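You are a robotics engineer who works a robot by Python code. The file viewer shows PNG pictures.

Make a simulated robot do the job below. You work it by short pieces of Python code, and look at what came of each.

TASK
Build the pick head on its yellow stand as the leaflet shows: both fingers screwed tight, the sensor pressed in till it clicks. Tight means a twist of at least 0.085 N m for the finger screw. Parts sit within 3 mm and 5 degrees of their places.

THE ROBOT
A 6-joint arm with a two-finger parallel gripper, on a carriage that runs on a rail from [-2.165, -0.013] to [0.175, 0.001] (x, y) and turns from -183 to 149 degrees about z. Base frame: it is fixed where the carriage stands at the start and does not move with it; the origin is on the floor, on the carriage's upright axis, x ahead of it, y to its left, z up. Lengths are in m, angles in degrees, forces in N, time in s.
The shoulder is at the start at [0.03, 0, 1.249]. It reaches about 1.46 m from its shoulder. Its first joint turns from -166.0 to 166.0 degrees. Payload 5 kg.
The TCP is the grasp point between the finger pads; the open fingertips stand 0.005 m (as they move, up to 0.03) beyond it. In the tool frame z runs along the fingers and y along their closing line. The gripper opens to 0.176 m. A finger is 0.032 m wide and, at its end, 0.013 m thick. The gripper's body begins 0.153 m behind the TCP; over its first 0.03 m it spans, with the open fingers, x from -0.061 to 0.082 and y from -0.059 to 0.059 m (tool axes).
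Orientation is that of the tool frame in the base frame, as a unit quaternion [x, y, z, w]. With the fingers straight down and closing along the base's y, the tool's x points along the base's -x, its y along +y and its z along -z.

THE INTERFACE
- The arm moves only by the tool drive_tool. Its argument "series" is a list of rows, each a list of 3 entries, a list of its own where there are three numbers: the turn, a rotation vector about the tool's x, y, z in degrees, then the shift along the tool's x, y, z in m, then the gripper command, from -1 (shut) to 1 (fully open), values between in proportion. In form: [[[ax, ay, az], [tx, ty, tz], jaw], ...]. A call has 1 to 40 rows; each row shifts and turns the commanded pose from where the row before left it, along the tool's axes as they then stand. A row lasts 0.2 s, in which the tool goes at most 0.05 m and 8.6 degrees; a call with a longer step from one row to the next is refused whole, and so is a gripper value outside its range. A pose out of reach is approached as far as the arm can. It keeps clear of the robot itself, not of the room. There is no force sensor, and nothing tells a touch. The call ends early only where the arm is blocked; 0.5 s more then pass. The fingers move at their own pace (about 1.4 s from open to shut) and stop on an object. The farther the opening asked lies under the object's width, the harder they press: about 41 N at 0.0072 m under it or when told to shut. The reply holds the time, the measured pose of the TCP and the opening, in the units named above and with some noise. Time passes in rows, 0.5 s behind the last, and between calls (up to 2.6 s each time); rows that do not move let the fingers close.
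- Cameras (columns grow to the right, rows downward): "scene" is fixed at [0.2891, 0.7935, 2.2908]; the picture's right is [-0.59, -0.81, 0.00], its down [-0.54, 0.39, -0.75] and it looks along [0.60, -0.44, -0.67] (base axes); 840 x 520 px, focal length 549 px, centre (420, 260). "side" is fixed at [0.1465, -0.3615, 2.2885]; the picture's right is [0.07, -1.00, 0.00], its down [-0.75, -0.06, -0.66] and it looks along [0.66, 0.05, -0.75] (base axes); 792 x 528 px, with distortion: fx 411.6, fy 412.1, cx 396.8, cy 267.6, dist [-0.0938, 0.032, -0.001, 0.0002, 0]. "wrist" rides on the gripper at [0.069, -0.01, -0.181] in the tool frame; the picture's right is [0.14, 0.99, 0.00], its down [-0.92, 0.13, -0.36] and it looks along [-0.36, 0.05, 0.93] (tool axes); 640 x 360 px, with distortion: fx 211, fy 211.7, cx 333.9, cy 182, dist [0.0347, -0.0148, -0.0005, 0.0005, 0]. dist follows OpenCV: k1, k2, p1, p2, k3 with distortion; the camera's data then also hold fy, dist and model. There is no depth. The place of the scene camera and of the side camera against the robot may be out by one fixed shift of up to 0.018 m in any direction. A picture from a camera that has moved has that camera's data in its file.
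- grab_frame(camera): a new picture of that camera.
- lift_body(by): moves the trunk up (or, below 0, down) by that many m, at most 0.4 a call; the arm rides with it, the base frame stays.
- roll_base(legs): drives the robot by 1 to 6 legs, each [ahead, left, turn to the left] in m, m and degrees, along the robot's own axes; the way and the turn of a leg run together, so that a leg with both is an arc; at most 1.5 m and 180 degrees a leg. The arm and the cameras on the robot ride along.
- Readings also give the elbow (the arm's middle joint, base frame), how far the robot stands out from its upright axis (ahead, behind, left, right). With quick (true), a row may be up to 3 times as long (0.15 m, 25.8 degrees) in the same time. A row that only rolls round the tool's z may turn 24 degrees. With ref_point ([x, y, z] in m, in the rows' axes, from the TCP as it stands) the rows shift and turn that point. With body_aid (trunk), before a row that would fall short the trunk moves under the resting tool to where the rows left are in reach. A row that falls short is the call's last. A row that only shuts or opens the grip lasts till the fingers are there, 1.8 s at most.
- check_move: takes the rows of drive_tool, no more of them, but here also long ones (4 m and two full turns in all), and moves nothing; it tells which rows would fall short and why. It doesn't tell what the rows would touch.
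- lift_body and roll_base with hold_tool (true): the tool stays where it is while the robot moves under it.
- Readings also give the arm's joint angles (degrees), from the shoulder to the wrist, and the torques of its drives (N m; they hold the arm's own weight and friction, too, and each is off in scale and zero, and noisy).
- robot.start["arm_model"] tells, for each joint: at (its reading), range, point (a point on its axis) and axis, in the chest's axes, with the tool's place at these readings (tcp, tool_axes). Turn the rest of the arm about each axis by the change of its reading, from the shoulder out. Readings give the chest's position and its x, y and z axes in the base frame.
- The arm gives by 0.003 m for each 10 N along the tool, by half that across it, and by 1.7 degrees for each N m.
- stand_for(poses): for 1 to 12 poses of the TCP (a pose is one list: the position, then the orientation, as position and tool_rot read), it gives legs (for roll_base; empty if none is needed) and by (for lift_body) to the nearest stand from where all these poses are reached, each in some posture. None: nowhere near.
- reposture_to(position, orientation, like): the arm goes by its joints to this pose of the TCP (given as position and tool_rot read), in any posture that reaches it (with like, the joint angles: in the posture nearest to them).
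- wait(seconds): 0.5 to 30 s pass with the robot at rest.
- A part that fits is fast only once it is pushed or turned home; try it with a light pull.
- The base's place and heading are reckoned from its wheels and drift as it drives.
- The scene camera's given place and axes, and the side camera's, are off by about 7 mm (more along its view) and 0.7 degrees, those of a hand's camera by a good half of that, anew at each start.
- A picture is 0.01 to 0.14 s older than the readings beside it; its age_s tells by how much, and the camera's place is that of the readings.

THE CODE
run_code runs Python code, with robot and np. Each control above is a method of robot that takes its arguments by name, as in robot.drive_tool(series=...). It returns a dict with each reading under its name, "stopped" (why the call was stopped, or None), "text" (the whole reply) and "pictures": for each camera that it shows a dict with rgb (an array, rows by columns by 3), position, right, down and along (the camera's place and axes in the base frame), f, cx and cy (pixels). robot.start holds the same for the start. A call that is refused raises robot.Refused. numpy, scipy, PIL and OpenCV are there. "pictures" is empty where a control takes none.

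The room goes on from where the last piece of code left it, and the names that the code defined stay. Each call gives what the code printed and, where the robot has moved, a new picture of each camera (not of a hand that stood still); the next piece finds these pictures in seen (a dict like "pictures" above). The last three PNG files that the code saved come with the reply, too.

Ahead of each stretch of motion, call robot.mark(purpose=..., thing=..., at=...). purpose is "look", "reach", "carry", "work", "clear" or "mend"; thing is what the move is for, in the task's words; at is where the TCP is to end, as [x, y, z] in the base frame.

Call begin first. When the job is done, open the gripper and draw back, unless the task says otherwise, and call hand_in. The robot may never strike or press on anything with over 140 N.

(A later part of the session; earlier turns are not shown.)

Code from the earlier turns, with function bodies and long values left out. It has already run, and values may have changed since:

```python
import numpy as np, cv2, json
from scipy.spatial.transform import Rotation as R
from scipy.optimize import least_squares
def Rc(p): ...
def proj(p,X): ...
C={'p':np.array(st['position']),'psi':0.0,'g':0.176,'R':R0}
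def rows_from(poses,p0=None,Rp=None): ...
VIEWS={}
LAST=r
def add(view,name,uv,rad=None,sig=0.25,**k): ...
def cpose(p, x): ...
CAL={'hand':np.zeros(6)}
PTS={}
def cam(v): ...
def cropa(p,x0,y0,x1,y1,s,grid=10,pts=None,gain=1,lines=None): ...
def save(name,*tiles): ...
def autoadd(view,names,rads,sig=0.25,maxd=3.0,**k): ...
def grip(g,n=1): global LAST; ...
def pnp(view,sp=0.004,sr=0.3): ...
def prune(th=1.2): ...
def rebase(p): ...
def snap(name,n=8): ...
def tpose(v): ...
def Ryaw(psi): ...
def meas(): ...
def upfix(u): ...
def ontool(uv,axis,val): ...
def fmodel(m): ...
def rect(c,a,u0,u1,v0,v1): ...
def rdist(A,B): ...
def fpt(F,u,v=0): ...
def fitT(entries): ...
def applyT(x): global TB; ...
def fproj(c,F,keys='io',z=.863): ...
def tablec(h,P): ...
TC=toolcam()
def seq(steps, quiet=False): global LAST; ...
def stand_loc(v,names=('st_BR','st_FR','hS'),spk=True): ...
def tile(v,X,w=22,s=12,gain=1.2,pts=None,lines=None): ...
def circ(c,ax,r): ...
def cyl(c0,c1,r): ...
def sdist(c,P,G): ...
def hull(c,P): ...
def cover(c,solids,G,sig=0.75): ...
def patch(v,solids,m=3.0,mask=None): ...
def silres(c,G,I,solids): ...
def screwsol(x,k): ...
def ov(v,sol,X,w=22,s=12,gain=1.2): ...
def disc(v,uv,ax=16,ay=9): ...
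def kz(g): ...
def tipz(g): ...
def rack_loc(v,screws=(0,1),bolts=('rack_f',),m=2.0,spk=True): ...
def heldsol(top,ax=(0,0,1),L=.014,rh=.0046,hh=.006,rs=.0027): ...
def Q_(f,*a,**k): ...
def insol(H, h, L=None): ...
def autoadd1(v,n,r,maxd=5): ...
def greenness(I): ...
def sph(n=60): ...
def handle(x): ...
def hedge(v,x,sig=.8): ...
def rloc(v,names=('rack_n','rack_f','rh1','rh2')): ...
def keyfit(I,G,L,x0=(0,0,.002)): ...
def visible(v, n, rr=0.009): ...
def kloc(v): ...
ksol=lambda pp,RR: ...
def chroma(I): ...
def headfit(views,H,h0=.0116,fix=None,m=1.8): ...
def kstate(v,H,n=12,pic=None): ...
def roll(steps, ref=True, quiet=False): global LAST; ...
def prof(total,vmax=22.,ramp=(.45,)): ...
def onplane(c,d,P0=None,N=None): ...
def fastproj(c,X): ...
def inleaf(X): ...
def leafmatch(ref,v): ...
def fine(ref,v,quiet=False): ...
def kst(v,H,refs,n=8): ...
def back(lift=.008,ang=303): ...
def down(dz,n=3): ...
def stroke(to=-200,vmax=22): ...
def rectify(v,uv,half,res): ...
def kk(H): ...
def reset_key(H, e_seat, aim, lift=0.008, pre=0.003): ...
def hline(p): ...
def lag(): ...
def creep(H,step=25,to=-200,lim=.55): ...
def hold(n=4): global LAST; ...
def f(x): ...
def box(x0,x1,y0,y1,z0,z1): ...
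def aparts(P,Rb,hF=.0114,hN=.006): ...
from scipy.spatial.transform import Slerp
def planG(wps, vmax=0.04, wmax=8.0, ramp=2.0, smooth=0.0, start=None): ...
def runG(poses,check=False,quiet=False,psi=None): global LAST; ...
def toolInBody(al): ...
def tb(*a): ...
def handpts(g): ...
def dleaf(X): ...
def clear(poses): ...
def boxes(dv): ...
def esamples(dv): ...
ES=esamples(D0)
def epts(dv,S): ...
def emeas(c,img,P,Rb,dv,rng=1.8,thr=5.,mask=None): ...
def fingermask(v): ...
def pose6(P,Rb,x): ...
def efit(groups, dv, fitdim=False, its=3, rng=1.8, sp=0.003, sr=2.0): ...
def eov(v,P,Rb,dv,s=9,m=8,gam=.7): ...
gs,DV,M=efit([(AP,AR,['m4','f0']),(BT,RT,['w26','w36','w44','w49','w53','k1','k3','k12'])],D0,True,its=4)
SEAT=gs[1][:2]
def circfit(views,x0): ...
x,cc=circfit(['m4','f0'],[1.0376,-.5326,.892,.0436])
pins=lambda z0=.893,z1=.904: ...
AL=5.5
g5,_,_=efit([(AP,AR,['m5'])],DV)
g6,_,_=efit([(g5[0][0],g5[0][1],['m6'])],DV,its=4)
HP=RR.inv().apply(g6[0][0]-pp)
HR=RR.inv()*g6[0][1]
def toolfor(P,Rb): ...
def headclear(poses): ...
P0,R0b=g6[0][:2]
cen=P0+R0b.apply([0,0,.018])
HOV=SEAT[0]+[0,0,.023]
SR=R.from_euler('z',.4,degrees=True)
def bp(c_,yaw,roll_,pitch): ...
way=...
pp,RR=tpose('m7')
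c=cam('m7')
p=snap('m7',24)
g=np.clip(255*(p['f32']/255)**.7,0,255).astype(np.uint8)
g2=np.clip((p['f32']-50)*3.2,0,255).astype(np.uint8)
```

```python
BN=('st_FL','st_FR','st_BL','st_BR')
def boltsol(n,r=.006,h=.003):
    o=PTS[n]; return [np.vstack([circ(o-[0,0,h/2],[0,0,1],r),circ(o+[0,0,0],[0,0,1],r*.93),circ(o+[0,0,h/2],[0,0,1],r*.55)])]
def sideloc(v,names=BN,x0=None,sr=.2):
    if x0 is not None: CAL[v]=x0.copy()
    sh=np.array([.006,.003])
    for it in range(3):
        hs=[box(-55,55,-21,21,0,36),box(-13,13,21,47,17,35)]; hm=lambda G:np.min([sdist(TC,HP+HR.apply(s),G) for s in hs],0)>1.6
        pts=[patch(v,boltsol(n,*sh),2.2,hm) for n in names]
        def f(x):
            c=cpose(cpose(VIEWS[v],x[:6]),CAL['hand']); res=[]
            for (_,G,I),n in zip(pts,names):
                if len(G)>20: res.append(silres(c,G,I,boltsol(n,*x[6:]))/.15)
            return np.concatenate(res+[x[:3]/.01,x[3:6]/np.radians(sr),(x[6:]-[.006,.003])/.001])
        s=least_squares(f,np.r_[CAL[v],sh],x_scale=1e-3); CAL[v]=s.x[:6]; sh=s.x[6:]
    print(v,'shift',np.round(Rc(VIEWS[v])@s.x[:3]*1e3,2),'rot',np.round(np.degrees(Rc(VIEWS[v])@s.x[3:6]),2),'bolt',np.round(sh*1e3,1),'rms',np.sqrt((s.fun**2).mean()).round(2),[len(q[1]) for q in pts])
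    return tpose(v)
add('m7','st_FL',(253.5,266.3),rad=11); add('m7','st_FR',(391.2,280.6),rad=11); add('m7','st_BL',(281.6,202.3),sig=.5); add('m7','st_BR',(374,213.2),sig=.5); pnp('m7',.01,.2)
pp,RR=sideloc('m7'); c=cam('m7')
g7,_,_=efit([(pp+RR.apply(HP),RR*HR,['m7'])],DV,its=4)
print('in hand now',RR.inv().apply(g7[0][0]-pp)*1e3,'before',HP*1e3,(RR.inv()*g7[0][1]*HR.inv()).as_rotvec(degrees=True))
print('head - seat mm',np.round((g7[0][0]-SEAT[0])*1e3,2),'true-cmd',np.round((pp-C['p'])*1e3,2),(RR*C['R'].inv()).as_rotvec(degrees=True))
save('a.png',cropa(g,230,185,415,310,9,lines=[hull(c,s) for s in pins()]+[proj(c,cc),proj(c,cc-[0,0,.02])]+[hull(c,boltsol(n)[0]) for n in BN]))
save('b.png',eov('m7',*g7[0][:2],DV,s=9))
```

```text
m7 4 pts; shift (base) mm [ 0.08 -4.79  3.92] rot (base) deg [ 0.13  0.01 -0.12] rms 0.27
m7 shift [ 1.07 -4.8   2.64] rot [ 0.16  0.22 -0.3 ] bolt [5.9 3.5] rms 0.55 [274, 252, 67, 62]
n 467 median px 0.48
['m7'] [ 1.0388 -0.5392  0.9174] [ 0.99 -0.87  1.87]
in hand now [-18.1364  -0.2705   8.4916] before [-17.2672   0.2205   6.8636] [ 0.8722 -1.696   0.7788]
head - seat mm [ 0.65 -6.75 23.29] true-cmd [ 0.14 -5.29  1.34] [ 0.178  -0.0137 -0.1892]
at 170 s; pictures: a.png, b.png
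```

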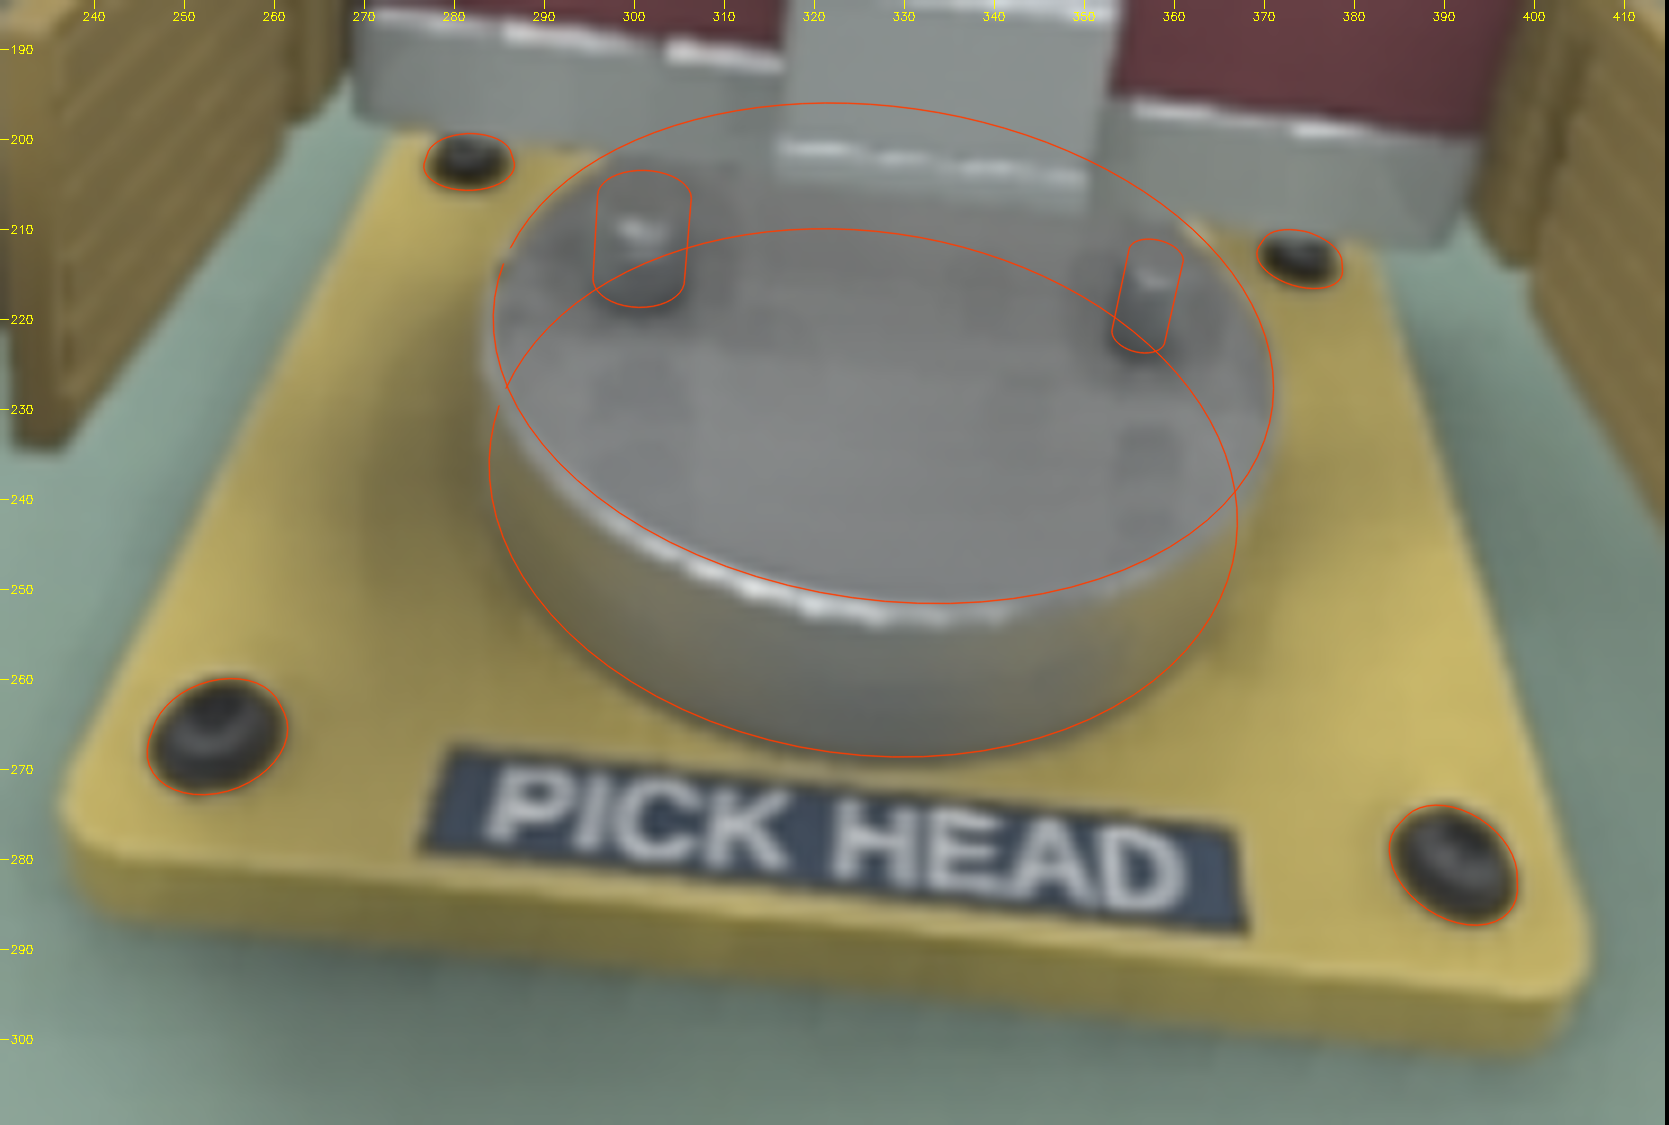

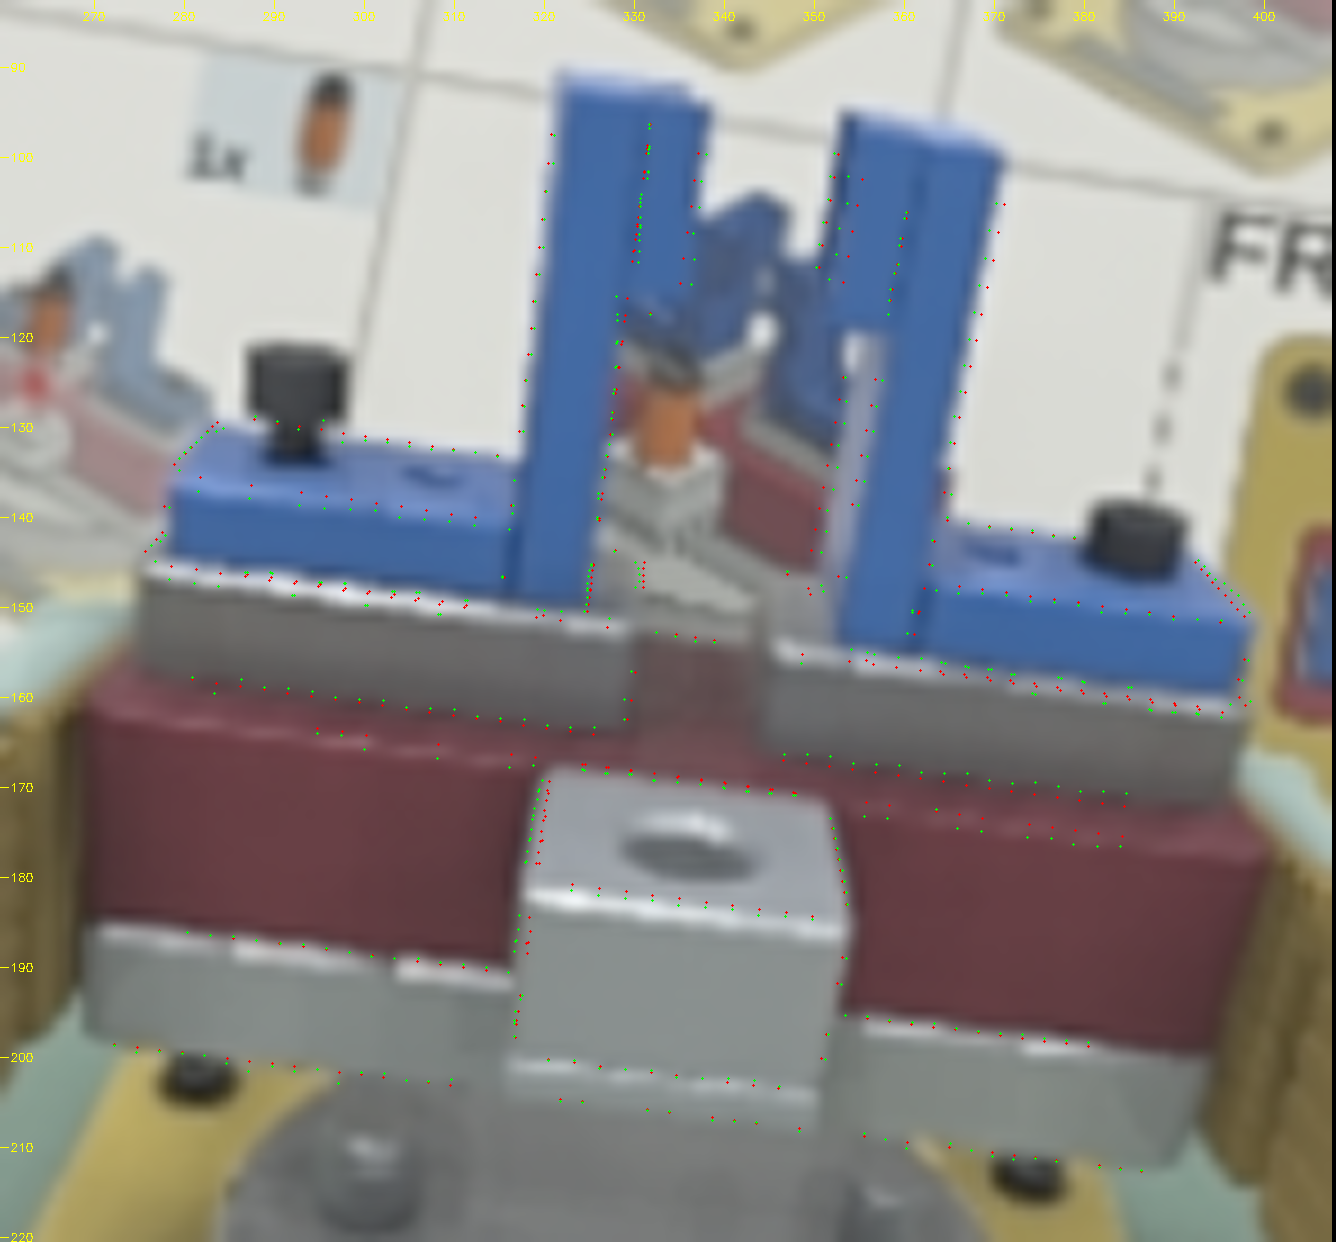

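```python
HP=HP+[0,0,-.0004]
def herr(v):
    pp,RR=tpose(v); e=pp+RR.apply(HP)-SEAT[0]; er=(RR*HR*SR.inv()).as_rotvec(degrees=True)
    print(v,'head-seat mm',np.round(e*1e3,2),'rot',np.round(er,2),'true-cmd',np.round((pp-C['p'])*1e3,2),'tau',LAST['joint torques']); return e,er
e,er=herr('m7')
d=np.array([-e[0],-e[1],.0145-e[2]])
r=runG([(C['p']+d*[.6,.6,.25],C['R'],.094),(C['p']+d*[1,1,.7],C['R'],.094),(C['p']+d,C['R'],.094)])
p=snap('m8',16); CAL['m8']=CAL['m7'].copy()
Q_(autoadd,'m8',['st_FL','st_FR'],[.0095]*2,maxd=6); pnp('m8',.01,.2); CAL['m8'][3:]=CAL['m7'][3:]
def sideloc2(v,rot):
    # orientation correction kept from m7, position from the front bolts and the label
    sh=np.array([.0059,.0035]); x=CAL[v][:3].copy()
    for it in range(3):
        pts=[patch(v,boltsol(n,*sh),2.2) for n in BN[:2]]
        f=lambda x:np.concatenate([silres(cpose(cpose(VIEWS[v],np.r_[x,rot]),CAL['hand']),G,I,boltsol(n,*sh))/.15 for (_,G,I),n in zip(pts,BN)])
        x=least_squares(f,x,x_scale=1e-3).x; CAL[v]=np.r_[x,rot]
sideloc2('m8',CAL['m7'][3:]); e,er=herr('m8'); c=cam('m8')
g=np.clip(255*(p['f32']/255)**.7,0,255).astype(np.uint8)
save('a.png',cropa(g,230,175,415,300,9,lines=[hull(c,s) for s in pins()]+[proj(c,cc),proj(c,cc-[0,0,.02])]+[hull(c,boltsol(n)[0]) for n in BN]))
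```

```text
m7 head-seat mm [ 0.12 -4.84 24.37] rot [ 0.18 -0.01 -0.19] true-cmd [ 0.14 -5.29  1.34] tau [-0.98, -78.96, 1.6, -7.82, -1.94, 4.88, -0.09]
t 171.1 pos [ 1.0395 -0.523   0.9236] dev mm [ 1.4 -0.4 -1.5] yaw 85.61 (cmd 79.00) tilt [  1.23 -56.98] gap 0.1102 stop None
   q [13.0, 74.5, 0.0, 83.7, -101.0, 79.2, -20.9] tau [0.66, -79.71, 1.27, -9.15, -1.74, 4.64, -0.09]
m8 camera data - reading mm [0.5 0.9 2.4]
m8 2 pts; shift (base) mm [-0.65 -3.79  4.54] rot (base) deg [-0.01 -0.03 -0.04] rms 0.02
m8 head-seat mm [ 0.65  0.74 14.59] rot [ 0.09 -0.09 -0.19] true-cmd [ 0.76 -4.52  1.42] tau [0.66, -79.71, 1.27, -9.15, -1.74, 4.64, -0.09]
at 171 s; pictures: scene, wrist, side, a.png
```

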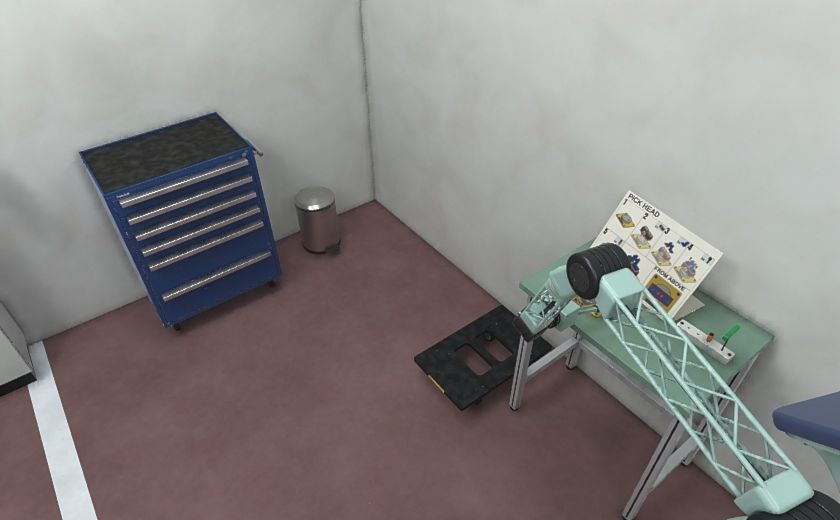

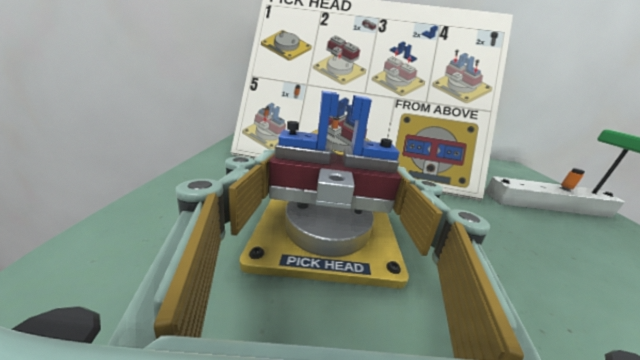

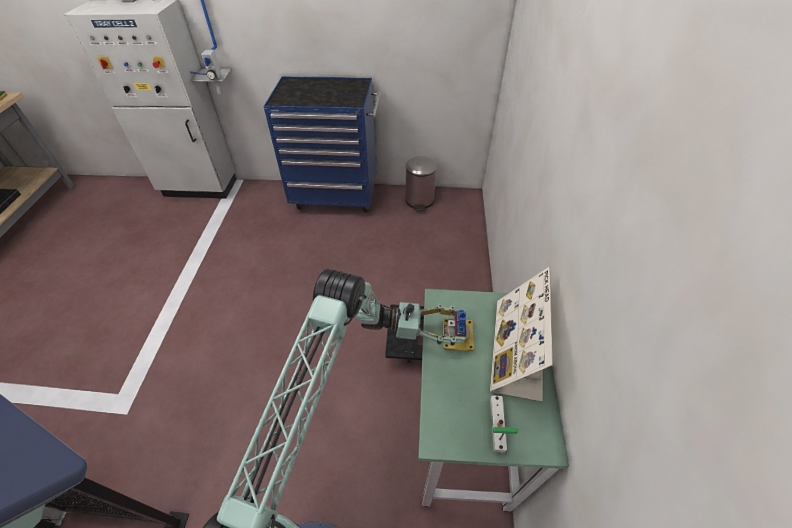

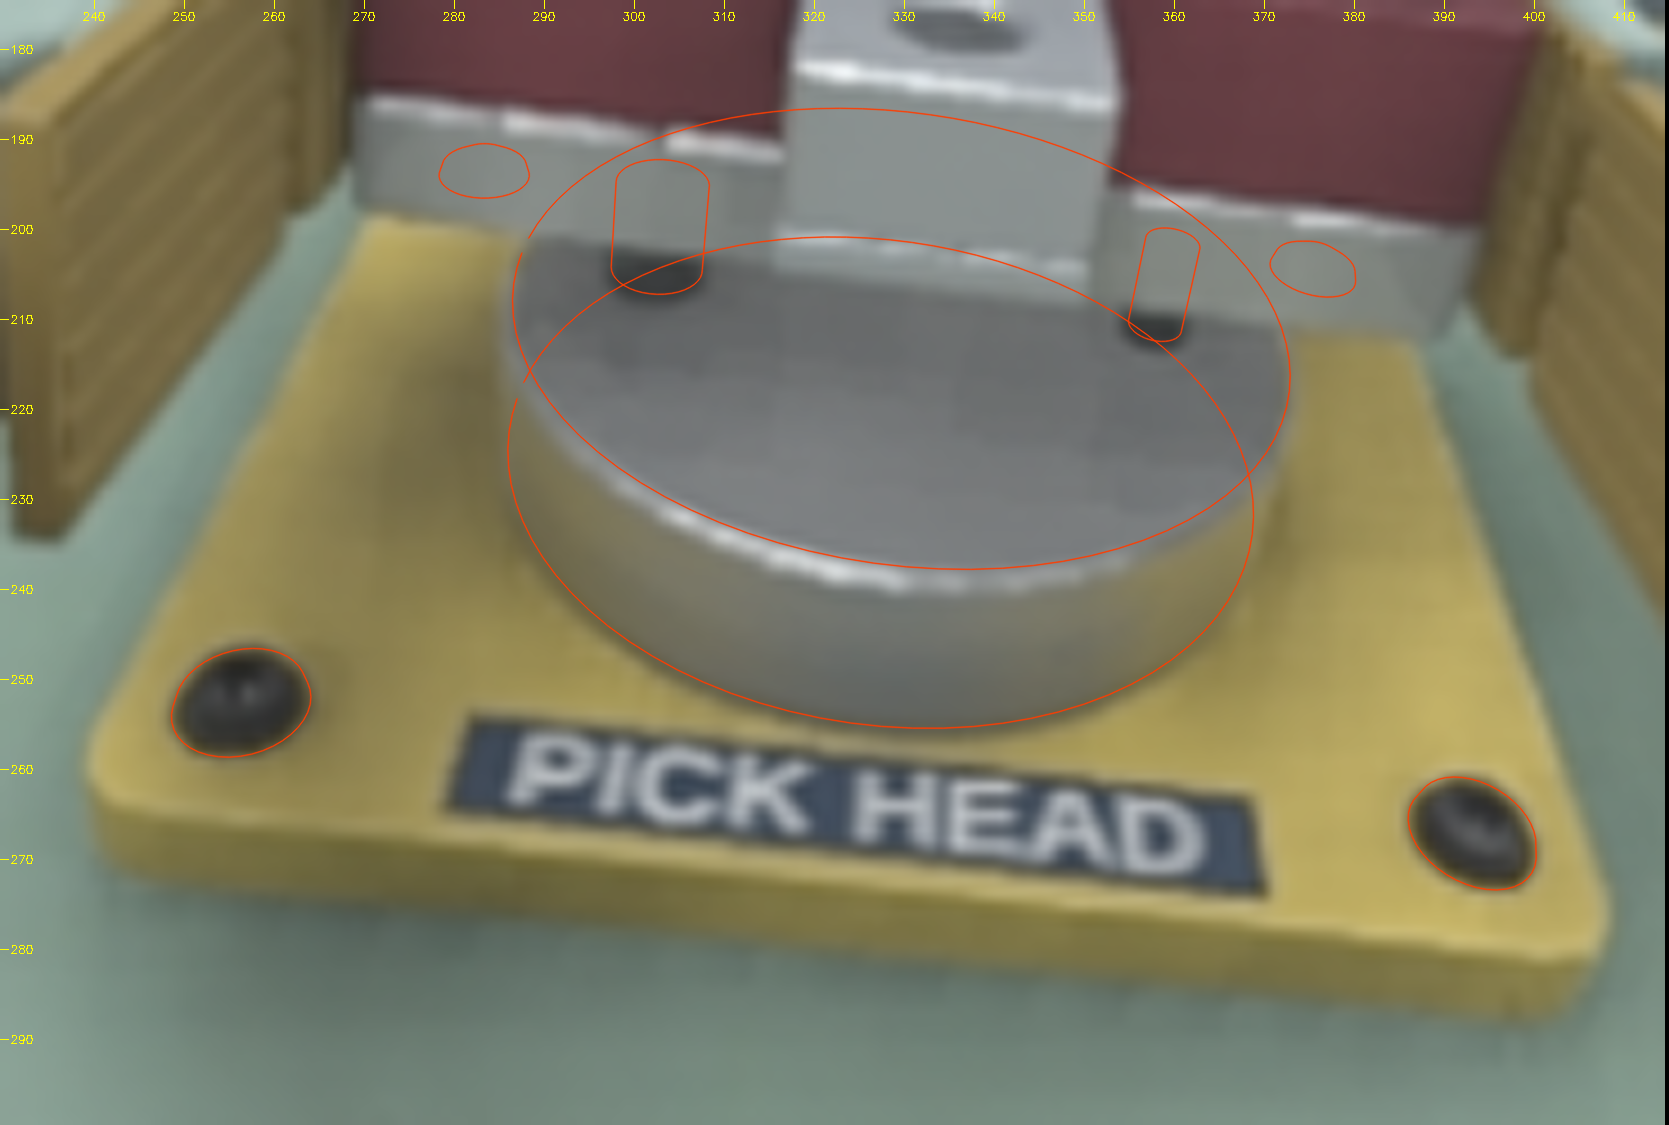

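```python
d=np.array([-.0006,-.0006,-.008])
r=runG([(C['p']+d*[1,1,.25],C['R'],.094),(C['p']+d*[1,1,.65],C['R'],.094),(C['p']+d,C['R'],.094)])
def sview(v,prev):
    p=snap(v,12); CAL[v]=CAL[prev].copy()
    Q_(autoadd,v,['st_FL','st_FR'],[.0095]*2,maxd=6); Q_(pnp,v,.01,.2); sideloc2(v,CAL['m7'][3:]); e,er=herr(v)
    a=VIEWS['m7']['f32'].mean(2)[150:200,280:390].astype(np.float32); b=p['f32'].mean(2)[150:200,280:390].astype(np.float32); print('head shift px',np.round(cv2.phaseCorrelate(a,b,cv2.createHanningWindow(a.shape[::-1],cv2.CV_32F))[0],2))
    save('a.png',cropa(np.clip(255*(p['f32']/255)**.7,0,255).astype(np.uint8),230,85,415,290,7,lines=[proj(cam(v),cc)])); return e,er
e,er=sview('m9','m8')
```

```text
t 171.9 pos [ 1.0383 -0.524   0.917 ] dev mm [ 0.8 -0.8 -0.1] yaw 85.65 (cmd 79.00) tilt [  1.11 -56.97] gap 0.1102 stop None
   q [13.1, 75.1, 0.0, 83.2, -101.1, 79.2, -20.8] tau [-0.19, -79.69, 0.66, -7.36, -1.68, 4.53, 0.08]
m9 camera data - reading mm [0.4 1.2 2.3]
m9 head-seat mm [ 0.16 -1.08  7.16] rot [ 0.12 -0.03 -0.31] true-cmd [ 0.9  -5.76  1.99] tau [-0.19, -79.69, 0.66, -7.36, -1.68, 4.53, 0.08]
head shift px [0.02 0.03]
at 172 s; pictures: scene, wrist, side, a.png
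```

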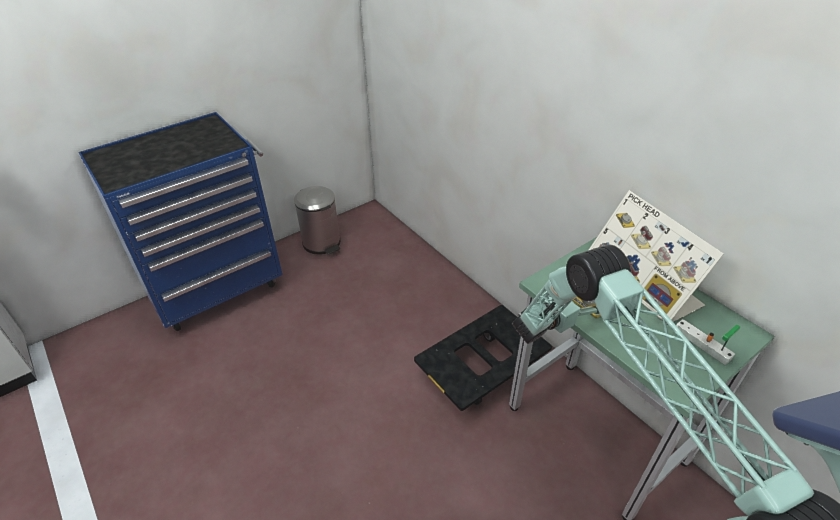

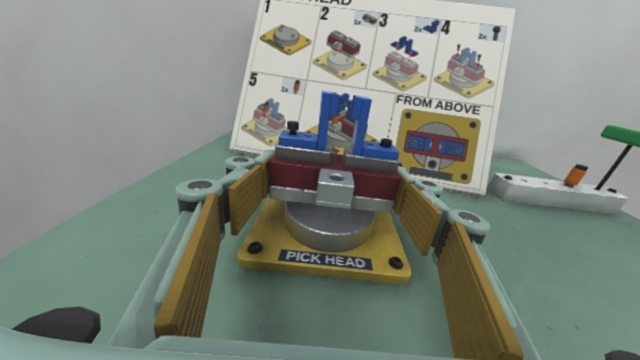

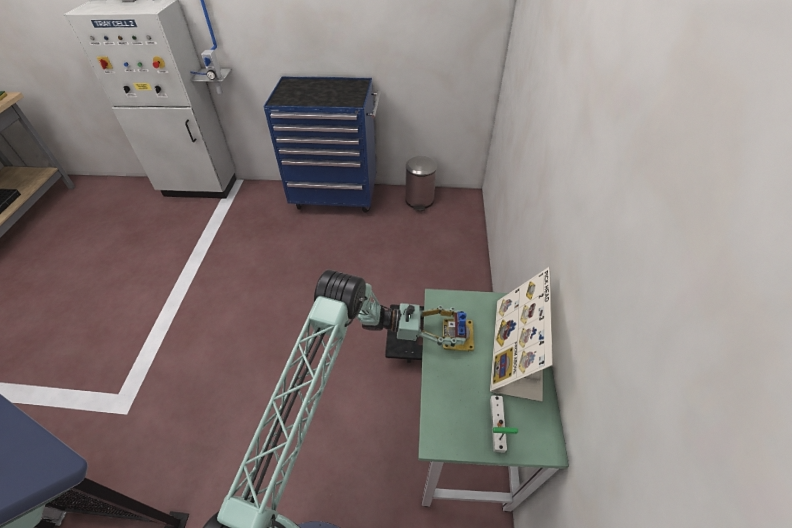

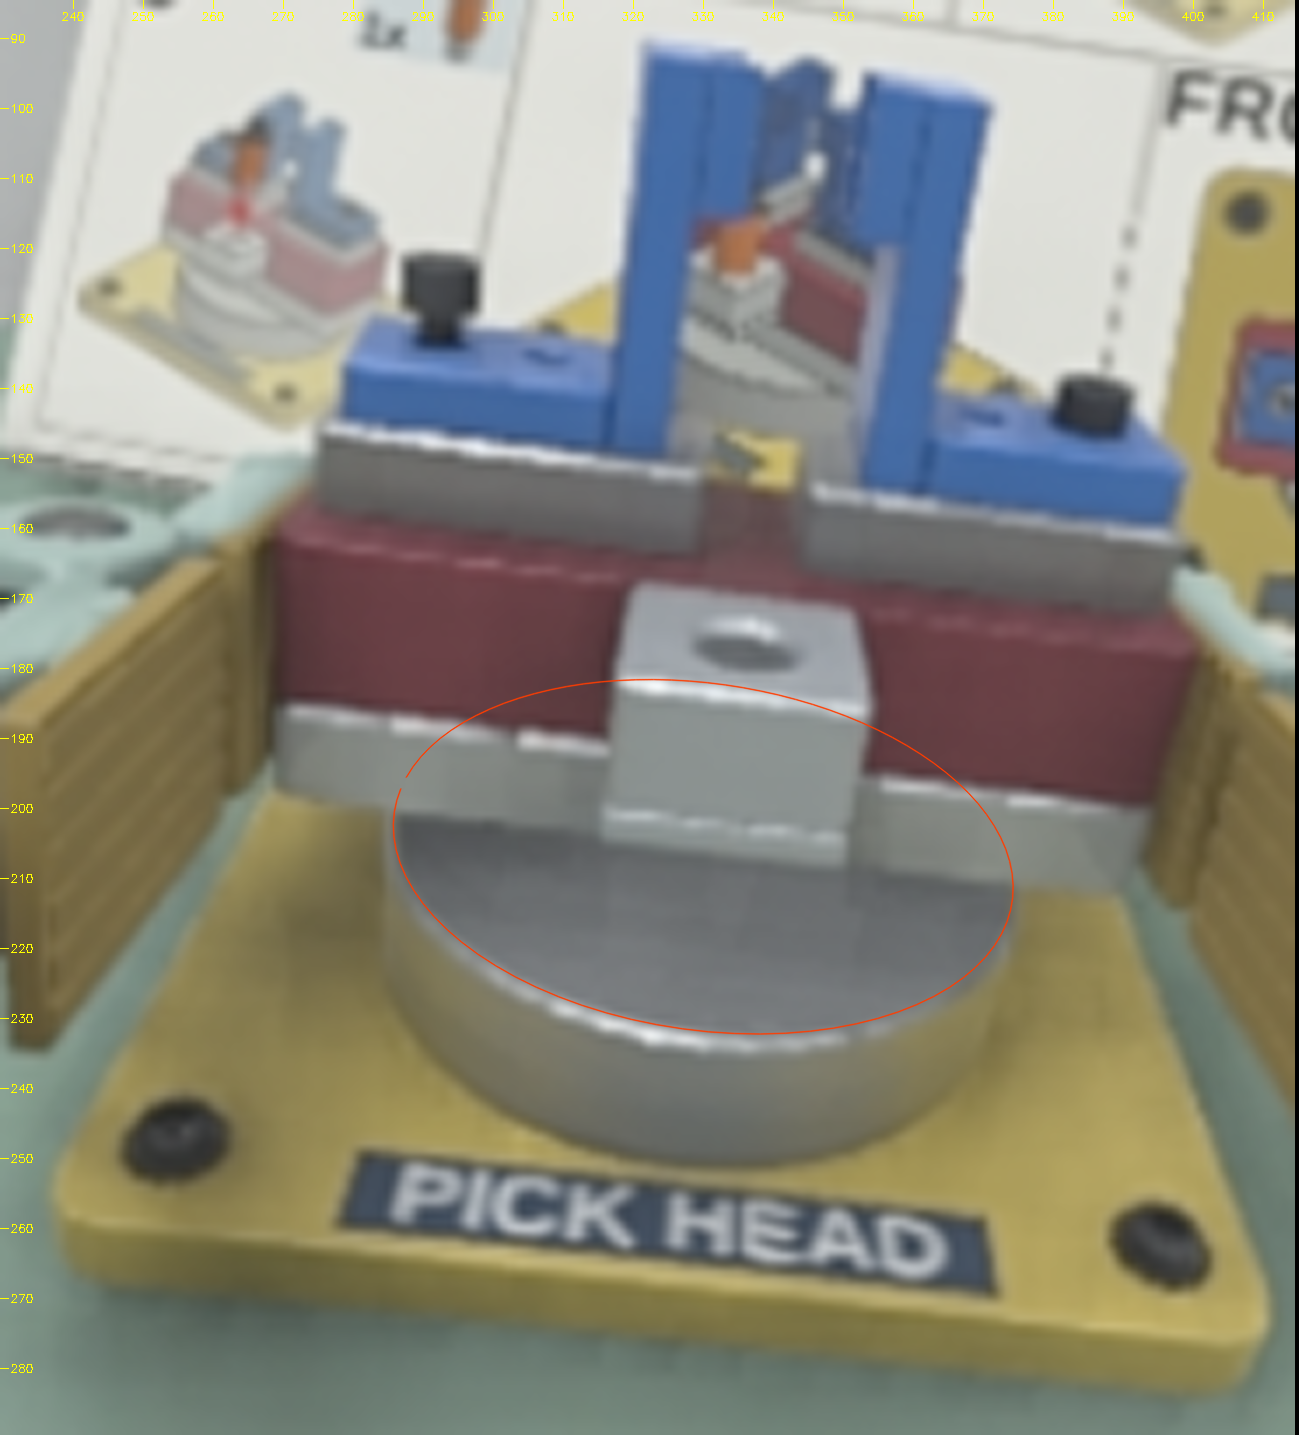

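```python
d=np.array([0,.0004,-.0087])
r=runG([(C['p']+d*[1,1,.35],C['R'],.094),(C['p']+d*[1,1,.7],C['R'],.094),(C['p']+d,C['R'],.094)])
e,er=sview('m10','m9')
```

```text
t 172.8 pos [ 1.0375 -0.5237  0.9085] dev mm [ 0.  -0.9  0.1] yaw 86.41 (cmd 79.00) tilt [  0.76 -57.  ] gap 0.1102 stop None
   q [13.0, 75.9, 0.0, 82.6, -100.9, 79.5, -20.8] tau [-0.93, -77.84, 1.47, -7.4, -1.61, 3.83, 0.05]
m10 camera data - reading mm [1.3 1.5 0.9]
m10 head-seat mm [-0.24 -0.29 -1.59] rot [-0.04  0.2  -0.57] true-cmd [ 0.6  -5.32  1.93] tau [-0.93, -77.84, 1.47, -7.4, -1.61, 3.83, 0.05]
head shift px [ 0.   -0.01]
at 173 s; pictures: scene, wrist, side, a.png
```

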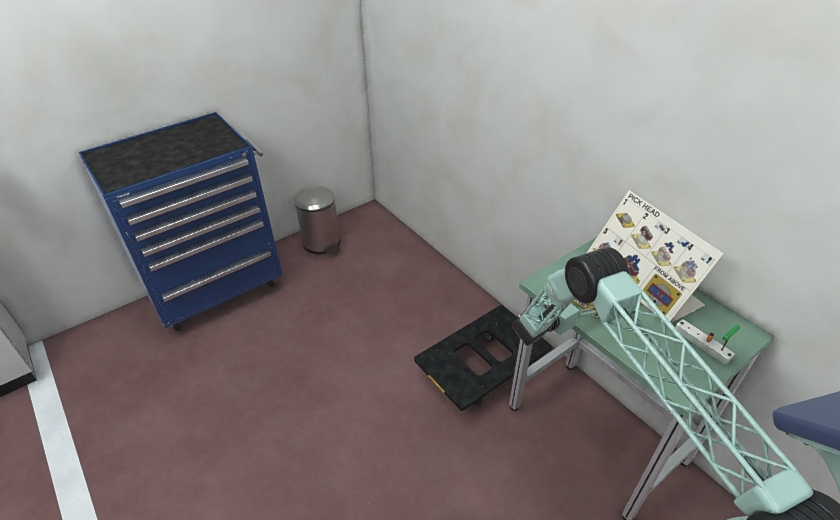

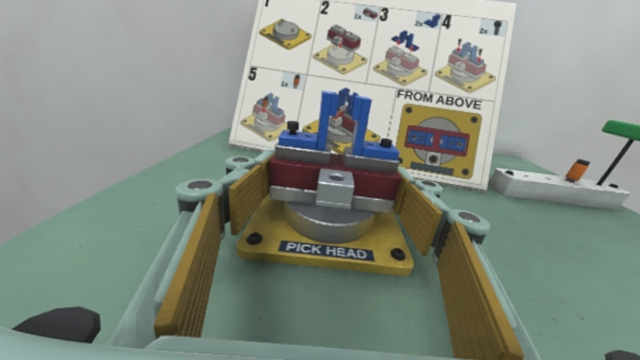

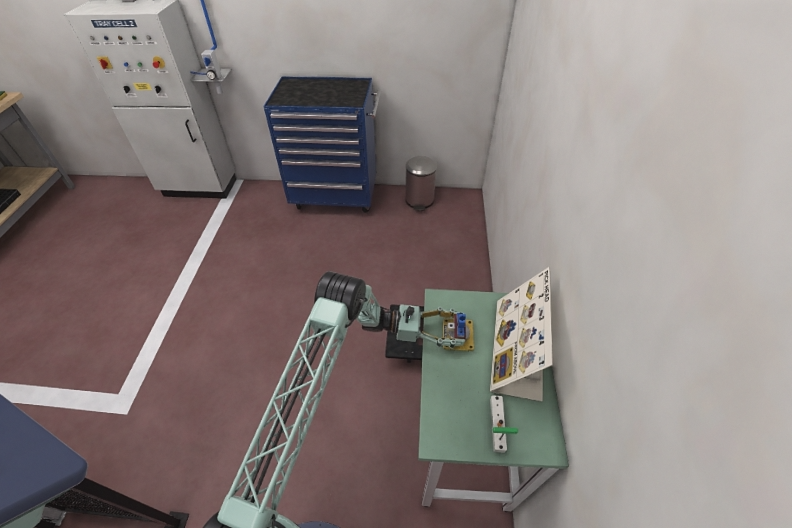

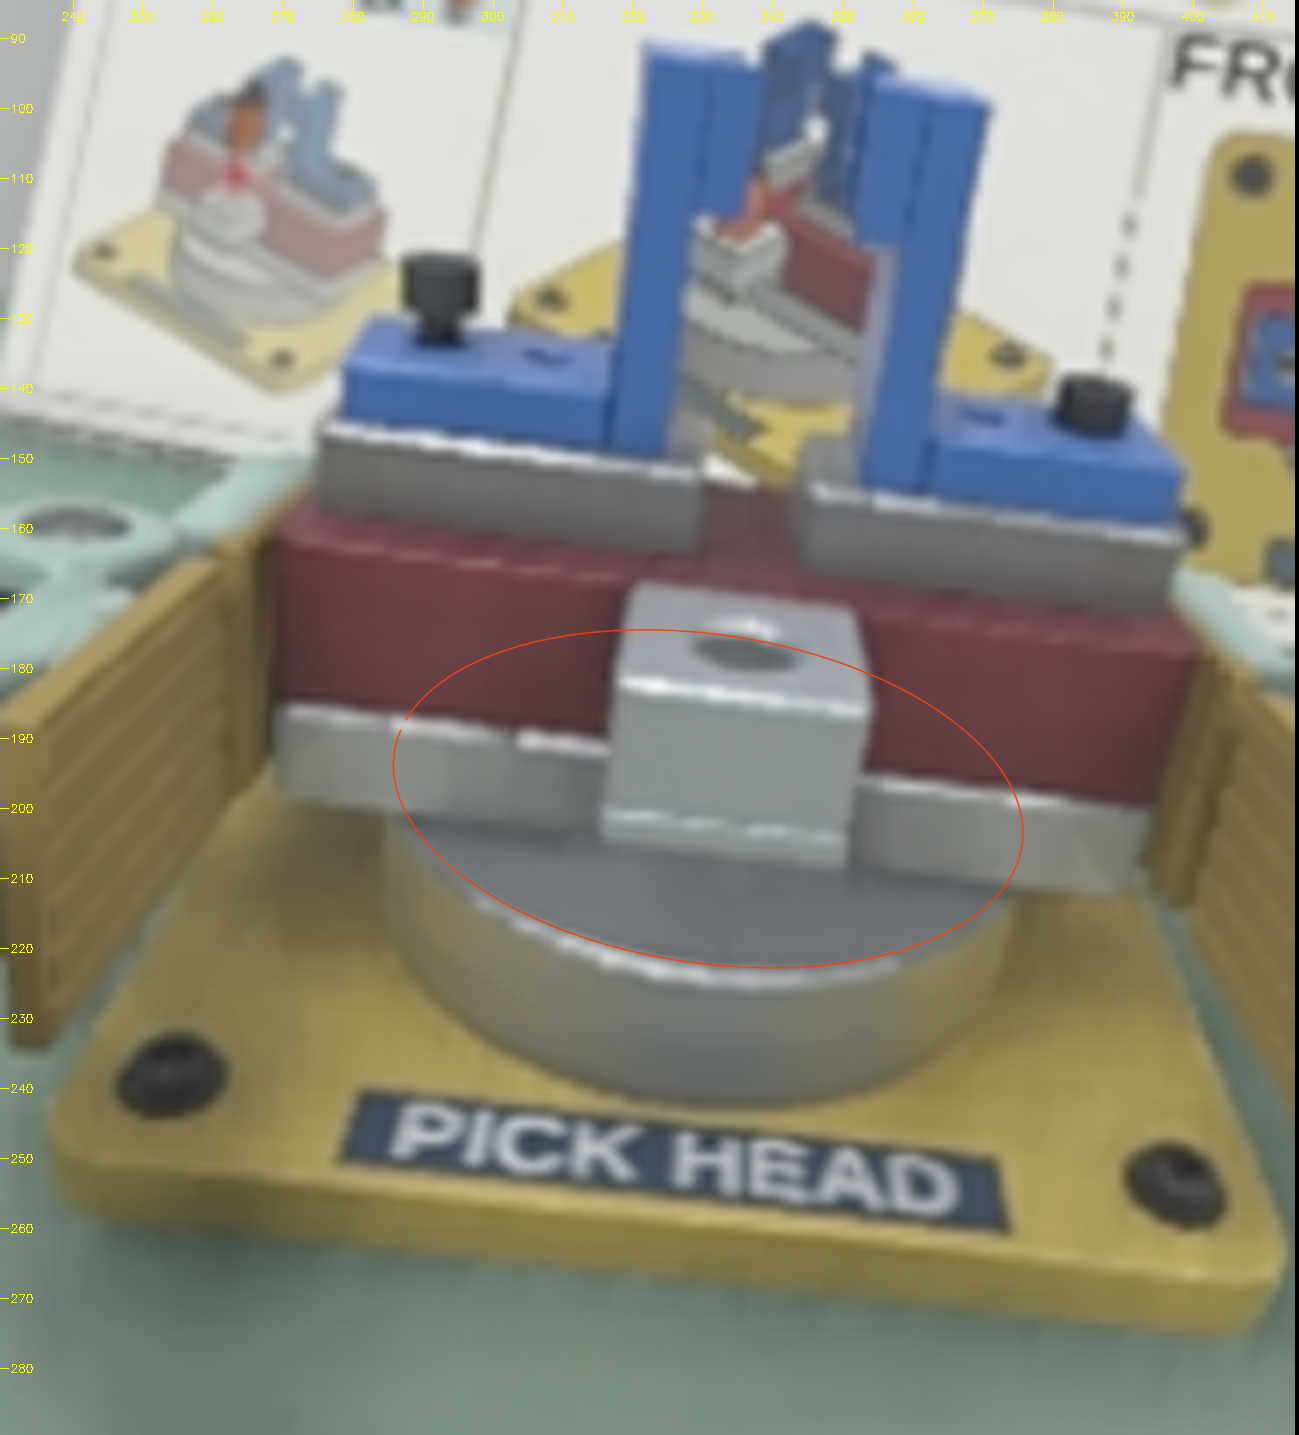

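```python
robot.mark(purpose='work',thing='press the body home on the stand pins',at=[float(x) for x in C['p']-[0,0,.003]])
d=np.array([0,0,-.0032])
r=runG([(C['p']+d*.55,C['R'],.094),(C['p']+d,C['R'],.094)])
e,er=sview('m11','m10')
```

```text
t 173.4 pos [ 1.0376 -0.5236  0.9082] dev mm [ 0.1 -0.8  3. ] yaw 89.18 (cmd 79.00) tilt [  0.81 -57.04] gap 0.1102 stop None
   q [13.0, 76.2, 0.0, 82.4, -101.1, 79.9, -21.0] tau [0.41, -69.91, 2.56, -5.6, -1.06, 1.83, 0.29]
m11 camera data - reading mm [1.2 0.6 1.2]
m11 head-seat mm [-0.21 -0.3  -1.9 ] rot [-0.41  0.44 -0.53] true-cmd [ 0.7  -5.2   4.79] tau [0.41, -69.91, 2.56, -5.6, -1.06, 1.83, 0.29]
head shift px [ 0.   -0.01]
at 173 s; pictures: scene, wrist, side, a.png
```

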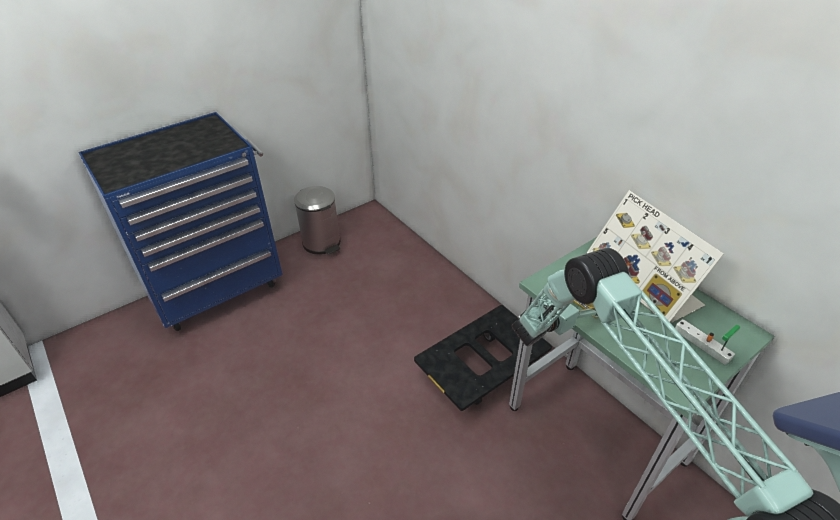

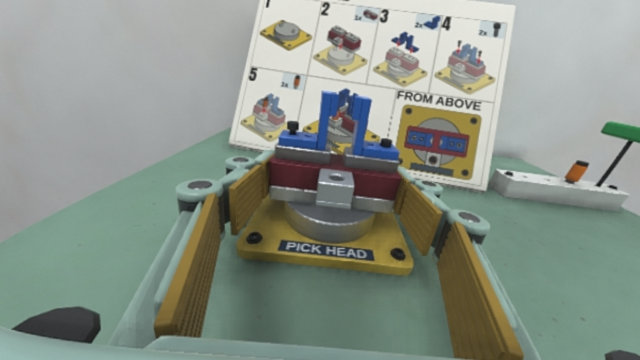

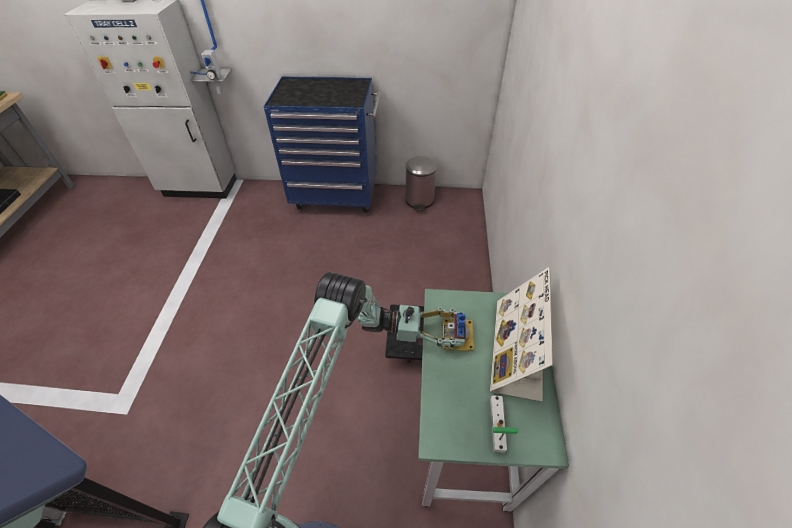

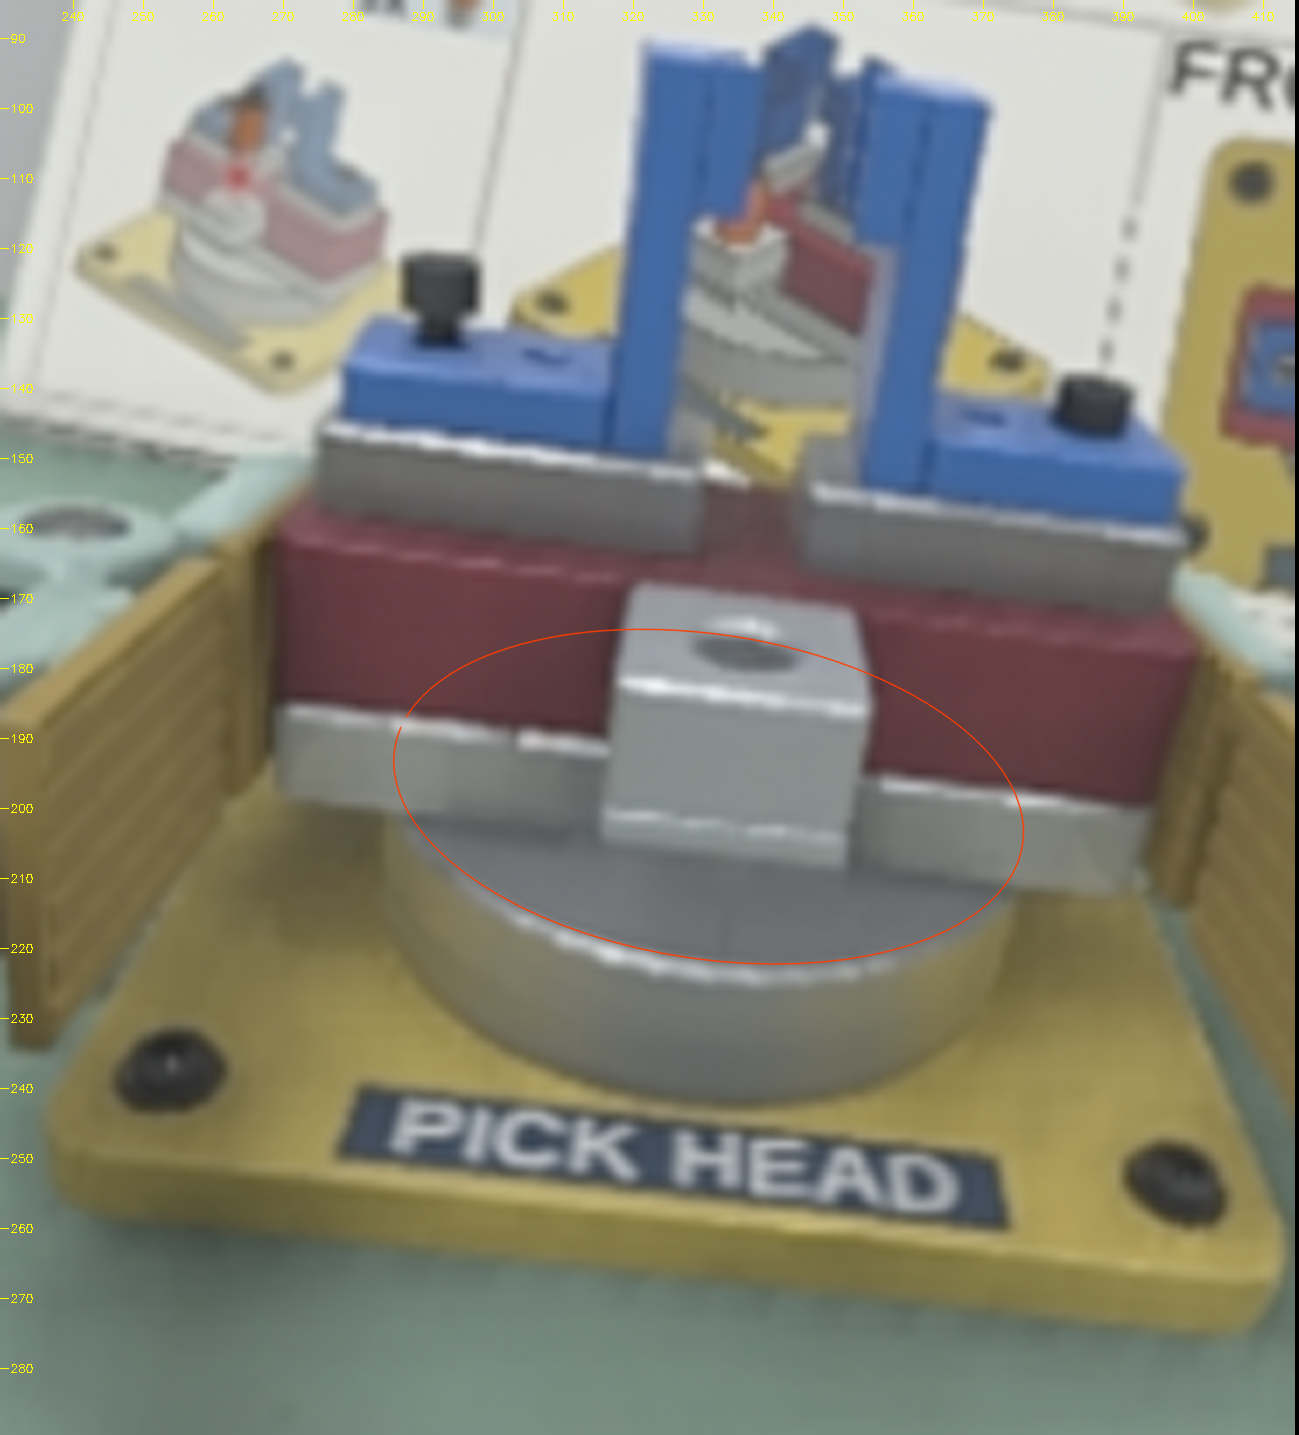

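```python
HEADPTS=SEAT[0]+SR.apply(np.vstack([epts(DV,ES),cyl([.04,0,.066],[.04,0,.055],.005)]))
from scipy.spatial import cKDTree
def handdense(g):
    P=[]
    def grid(x0,x1,y0,y1,z0,z1): P.append(np.array([[x,y,z] for x in np.linspace(x0,x1,5) for y in np.linspace(y0,y1,3) for z in np.linspace(z0,z1,9)])*1e-3)
    h=g*500; t=tipz(g)*1e3
    for s in(-1,1): grid(-16,16,s*h,s*(h+13),t-40,t); grid(-19,19,s*h,s*(h+28),t-85,t-30); grid(-19,19,s*min(h,40),s*60,-153,t-85)
    return np.vstack(P+[handpts(g)])
KEYPTS=np.vstack([np.array([[.618+a,y,z] for a in(-.008,.008) for y in np.linspace(-.704,-.624,17) for z in(.969,.987)]),cyl([.666,-.6647,.90],[.666,-.6647,.926],.007)])
def clear2(poses):
    for p_,Rq,g in poses:
        X=p_+Rq.apply(handdense(g)); T=cKDTree(X); db=np.where(X[:,1]<-.396,X[:,2]-.8632,np.hypot(X[:,1]+.396,np.maximum(X[:,2]-.8632,0)))
        print(np.round(p_,3),'g %.3f leaf %.0f bench %.0f head %.0f key/sensor %.0f'%(g,dleaf(X).min()*1e3,db.min()*1e3,T.query(HEADPTS)[0].min()*1e3,T.query(KEYPTS)[0].min()*1e3))
s0=(C['p']+[0,0,.003],C['R'],.132); RK=Ryaw(.6); sl=Slerp([0,1],R.concatenate([C['R'],RK]))
PK=np.array([.6175,-.6635,1.018])
way=planG([(s0[0]+[0,.045,.035],C['R'],.132),(np.array([.98,-.455,1.01]),sl(.2),.125),(np.array([.70,-.585,1.06]),sl(.88),.105),(PK+[.003,.004,.025],RK,.1),(PK,RK,.1)],smooth=1.,start=s0,vmax=.042)
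clear2(way); print(robot.check_move(series=rows_from([s0]+way))['text'])
```

```text
[ 1.037 -0.515  0.914] g 0.132 leaf 142 bench 33 head 11 key/sensor 314
[ 1.035 -0.493  0.933] g 0.132 leaf 167 bench 51 head 11 key/sensor 323
[ 1.025 -0.475  0.956] g 0.131 leaf 194 bench 71 head 26 key/sensor 326
[ 1.007 -0.466  0.979] g 0.128 leaf 213 bench 88 head 34 key/sensor 321
[ 0.987 -0.461  0.999] g 0.126 leaf 229 bench 103 head 35 key/sensor 316
[ 0.963 -0.464  1.012] g 0.124 leaf 227 bench 111 head 35 key/sensor 303
[ 0.937 -0.475  1.018] g 0.122 leaf 214 bench 114 head 37 key/sensor 284
[ 0.909 -0.488  1.023] g 0.120 leaf 198 bench 116 head 61 key/sensor 261
[ 0.882 -0.501  1.028] g 0.118 leaf 181 bench 120 head 87 key/sensor 239
[ 0.855 -0.513  1.032] g 0.116 leaf 163 bench 125 head 117 key/sensor 218
[ 0.827 -0.526  1.037] g 0.114 leaf 146 bench 130 head 149 key/sensor 197
[ 0.8   -0.539  1.042] g 0.112 leaf 130 bench 137 head 181 key/sensor 176
[ 0.773 -0.551  1.047] g 0.110 leaf 116 bench 144 head 213 key/sensor 156
[ 0.745 -0.564  1.052] g 0.108 leaf 108 bench 152 head 246 key/sensor 134
[ 0.718 -0.577  1.056] g 0.106 leaf 105 bench 161 head 278 key/sensor 106
[ 0.69  -0.597  1.056] g 0.104 leaf 106 bench 165 head 304 key/sensor 79
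[ 0.661 -0.622  1.052] g 0.103 leaf 115 bench 164 head 329 key/sensor 54
[ 0.634 -0.647  1.041] g 0.101 leaf 134 bench 156 head 350 key/sensor 36
[ 0.619 -0.662  1.028] g 0.100 leaf 149 bench 145 head 362 key/sensor 23
[ 0.618 -0.664  1.018] g 0.100 leaf 146 bench 135 head 361 key/sensor 15
every row is in reach
at 173 s; pictures: scene, wrist, side
```

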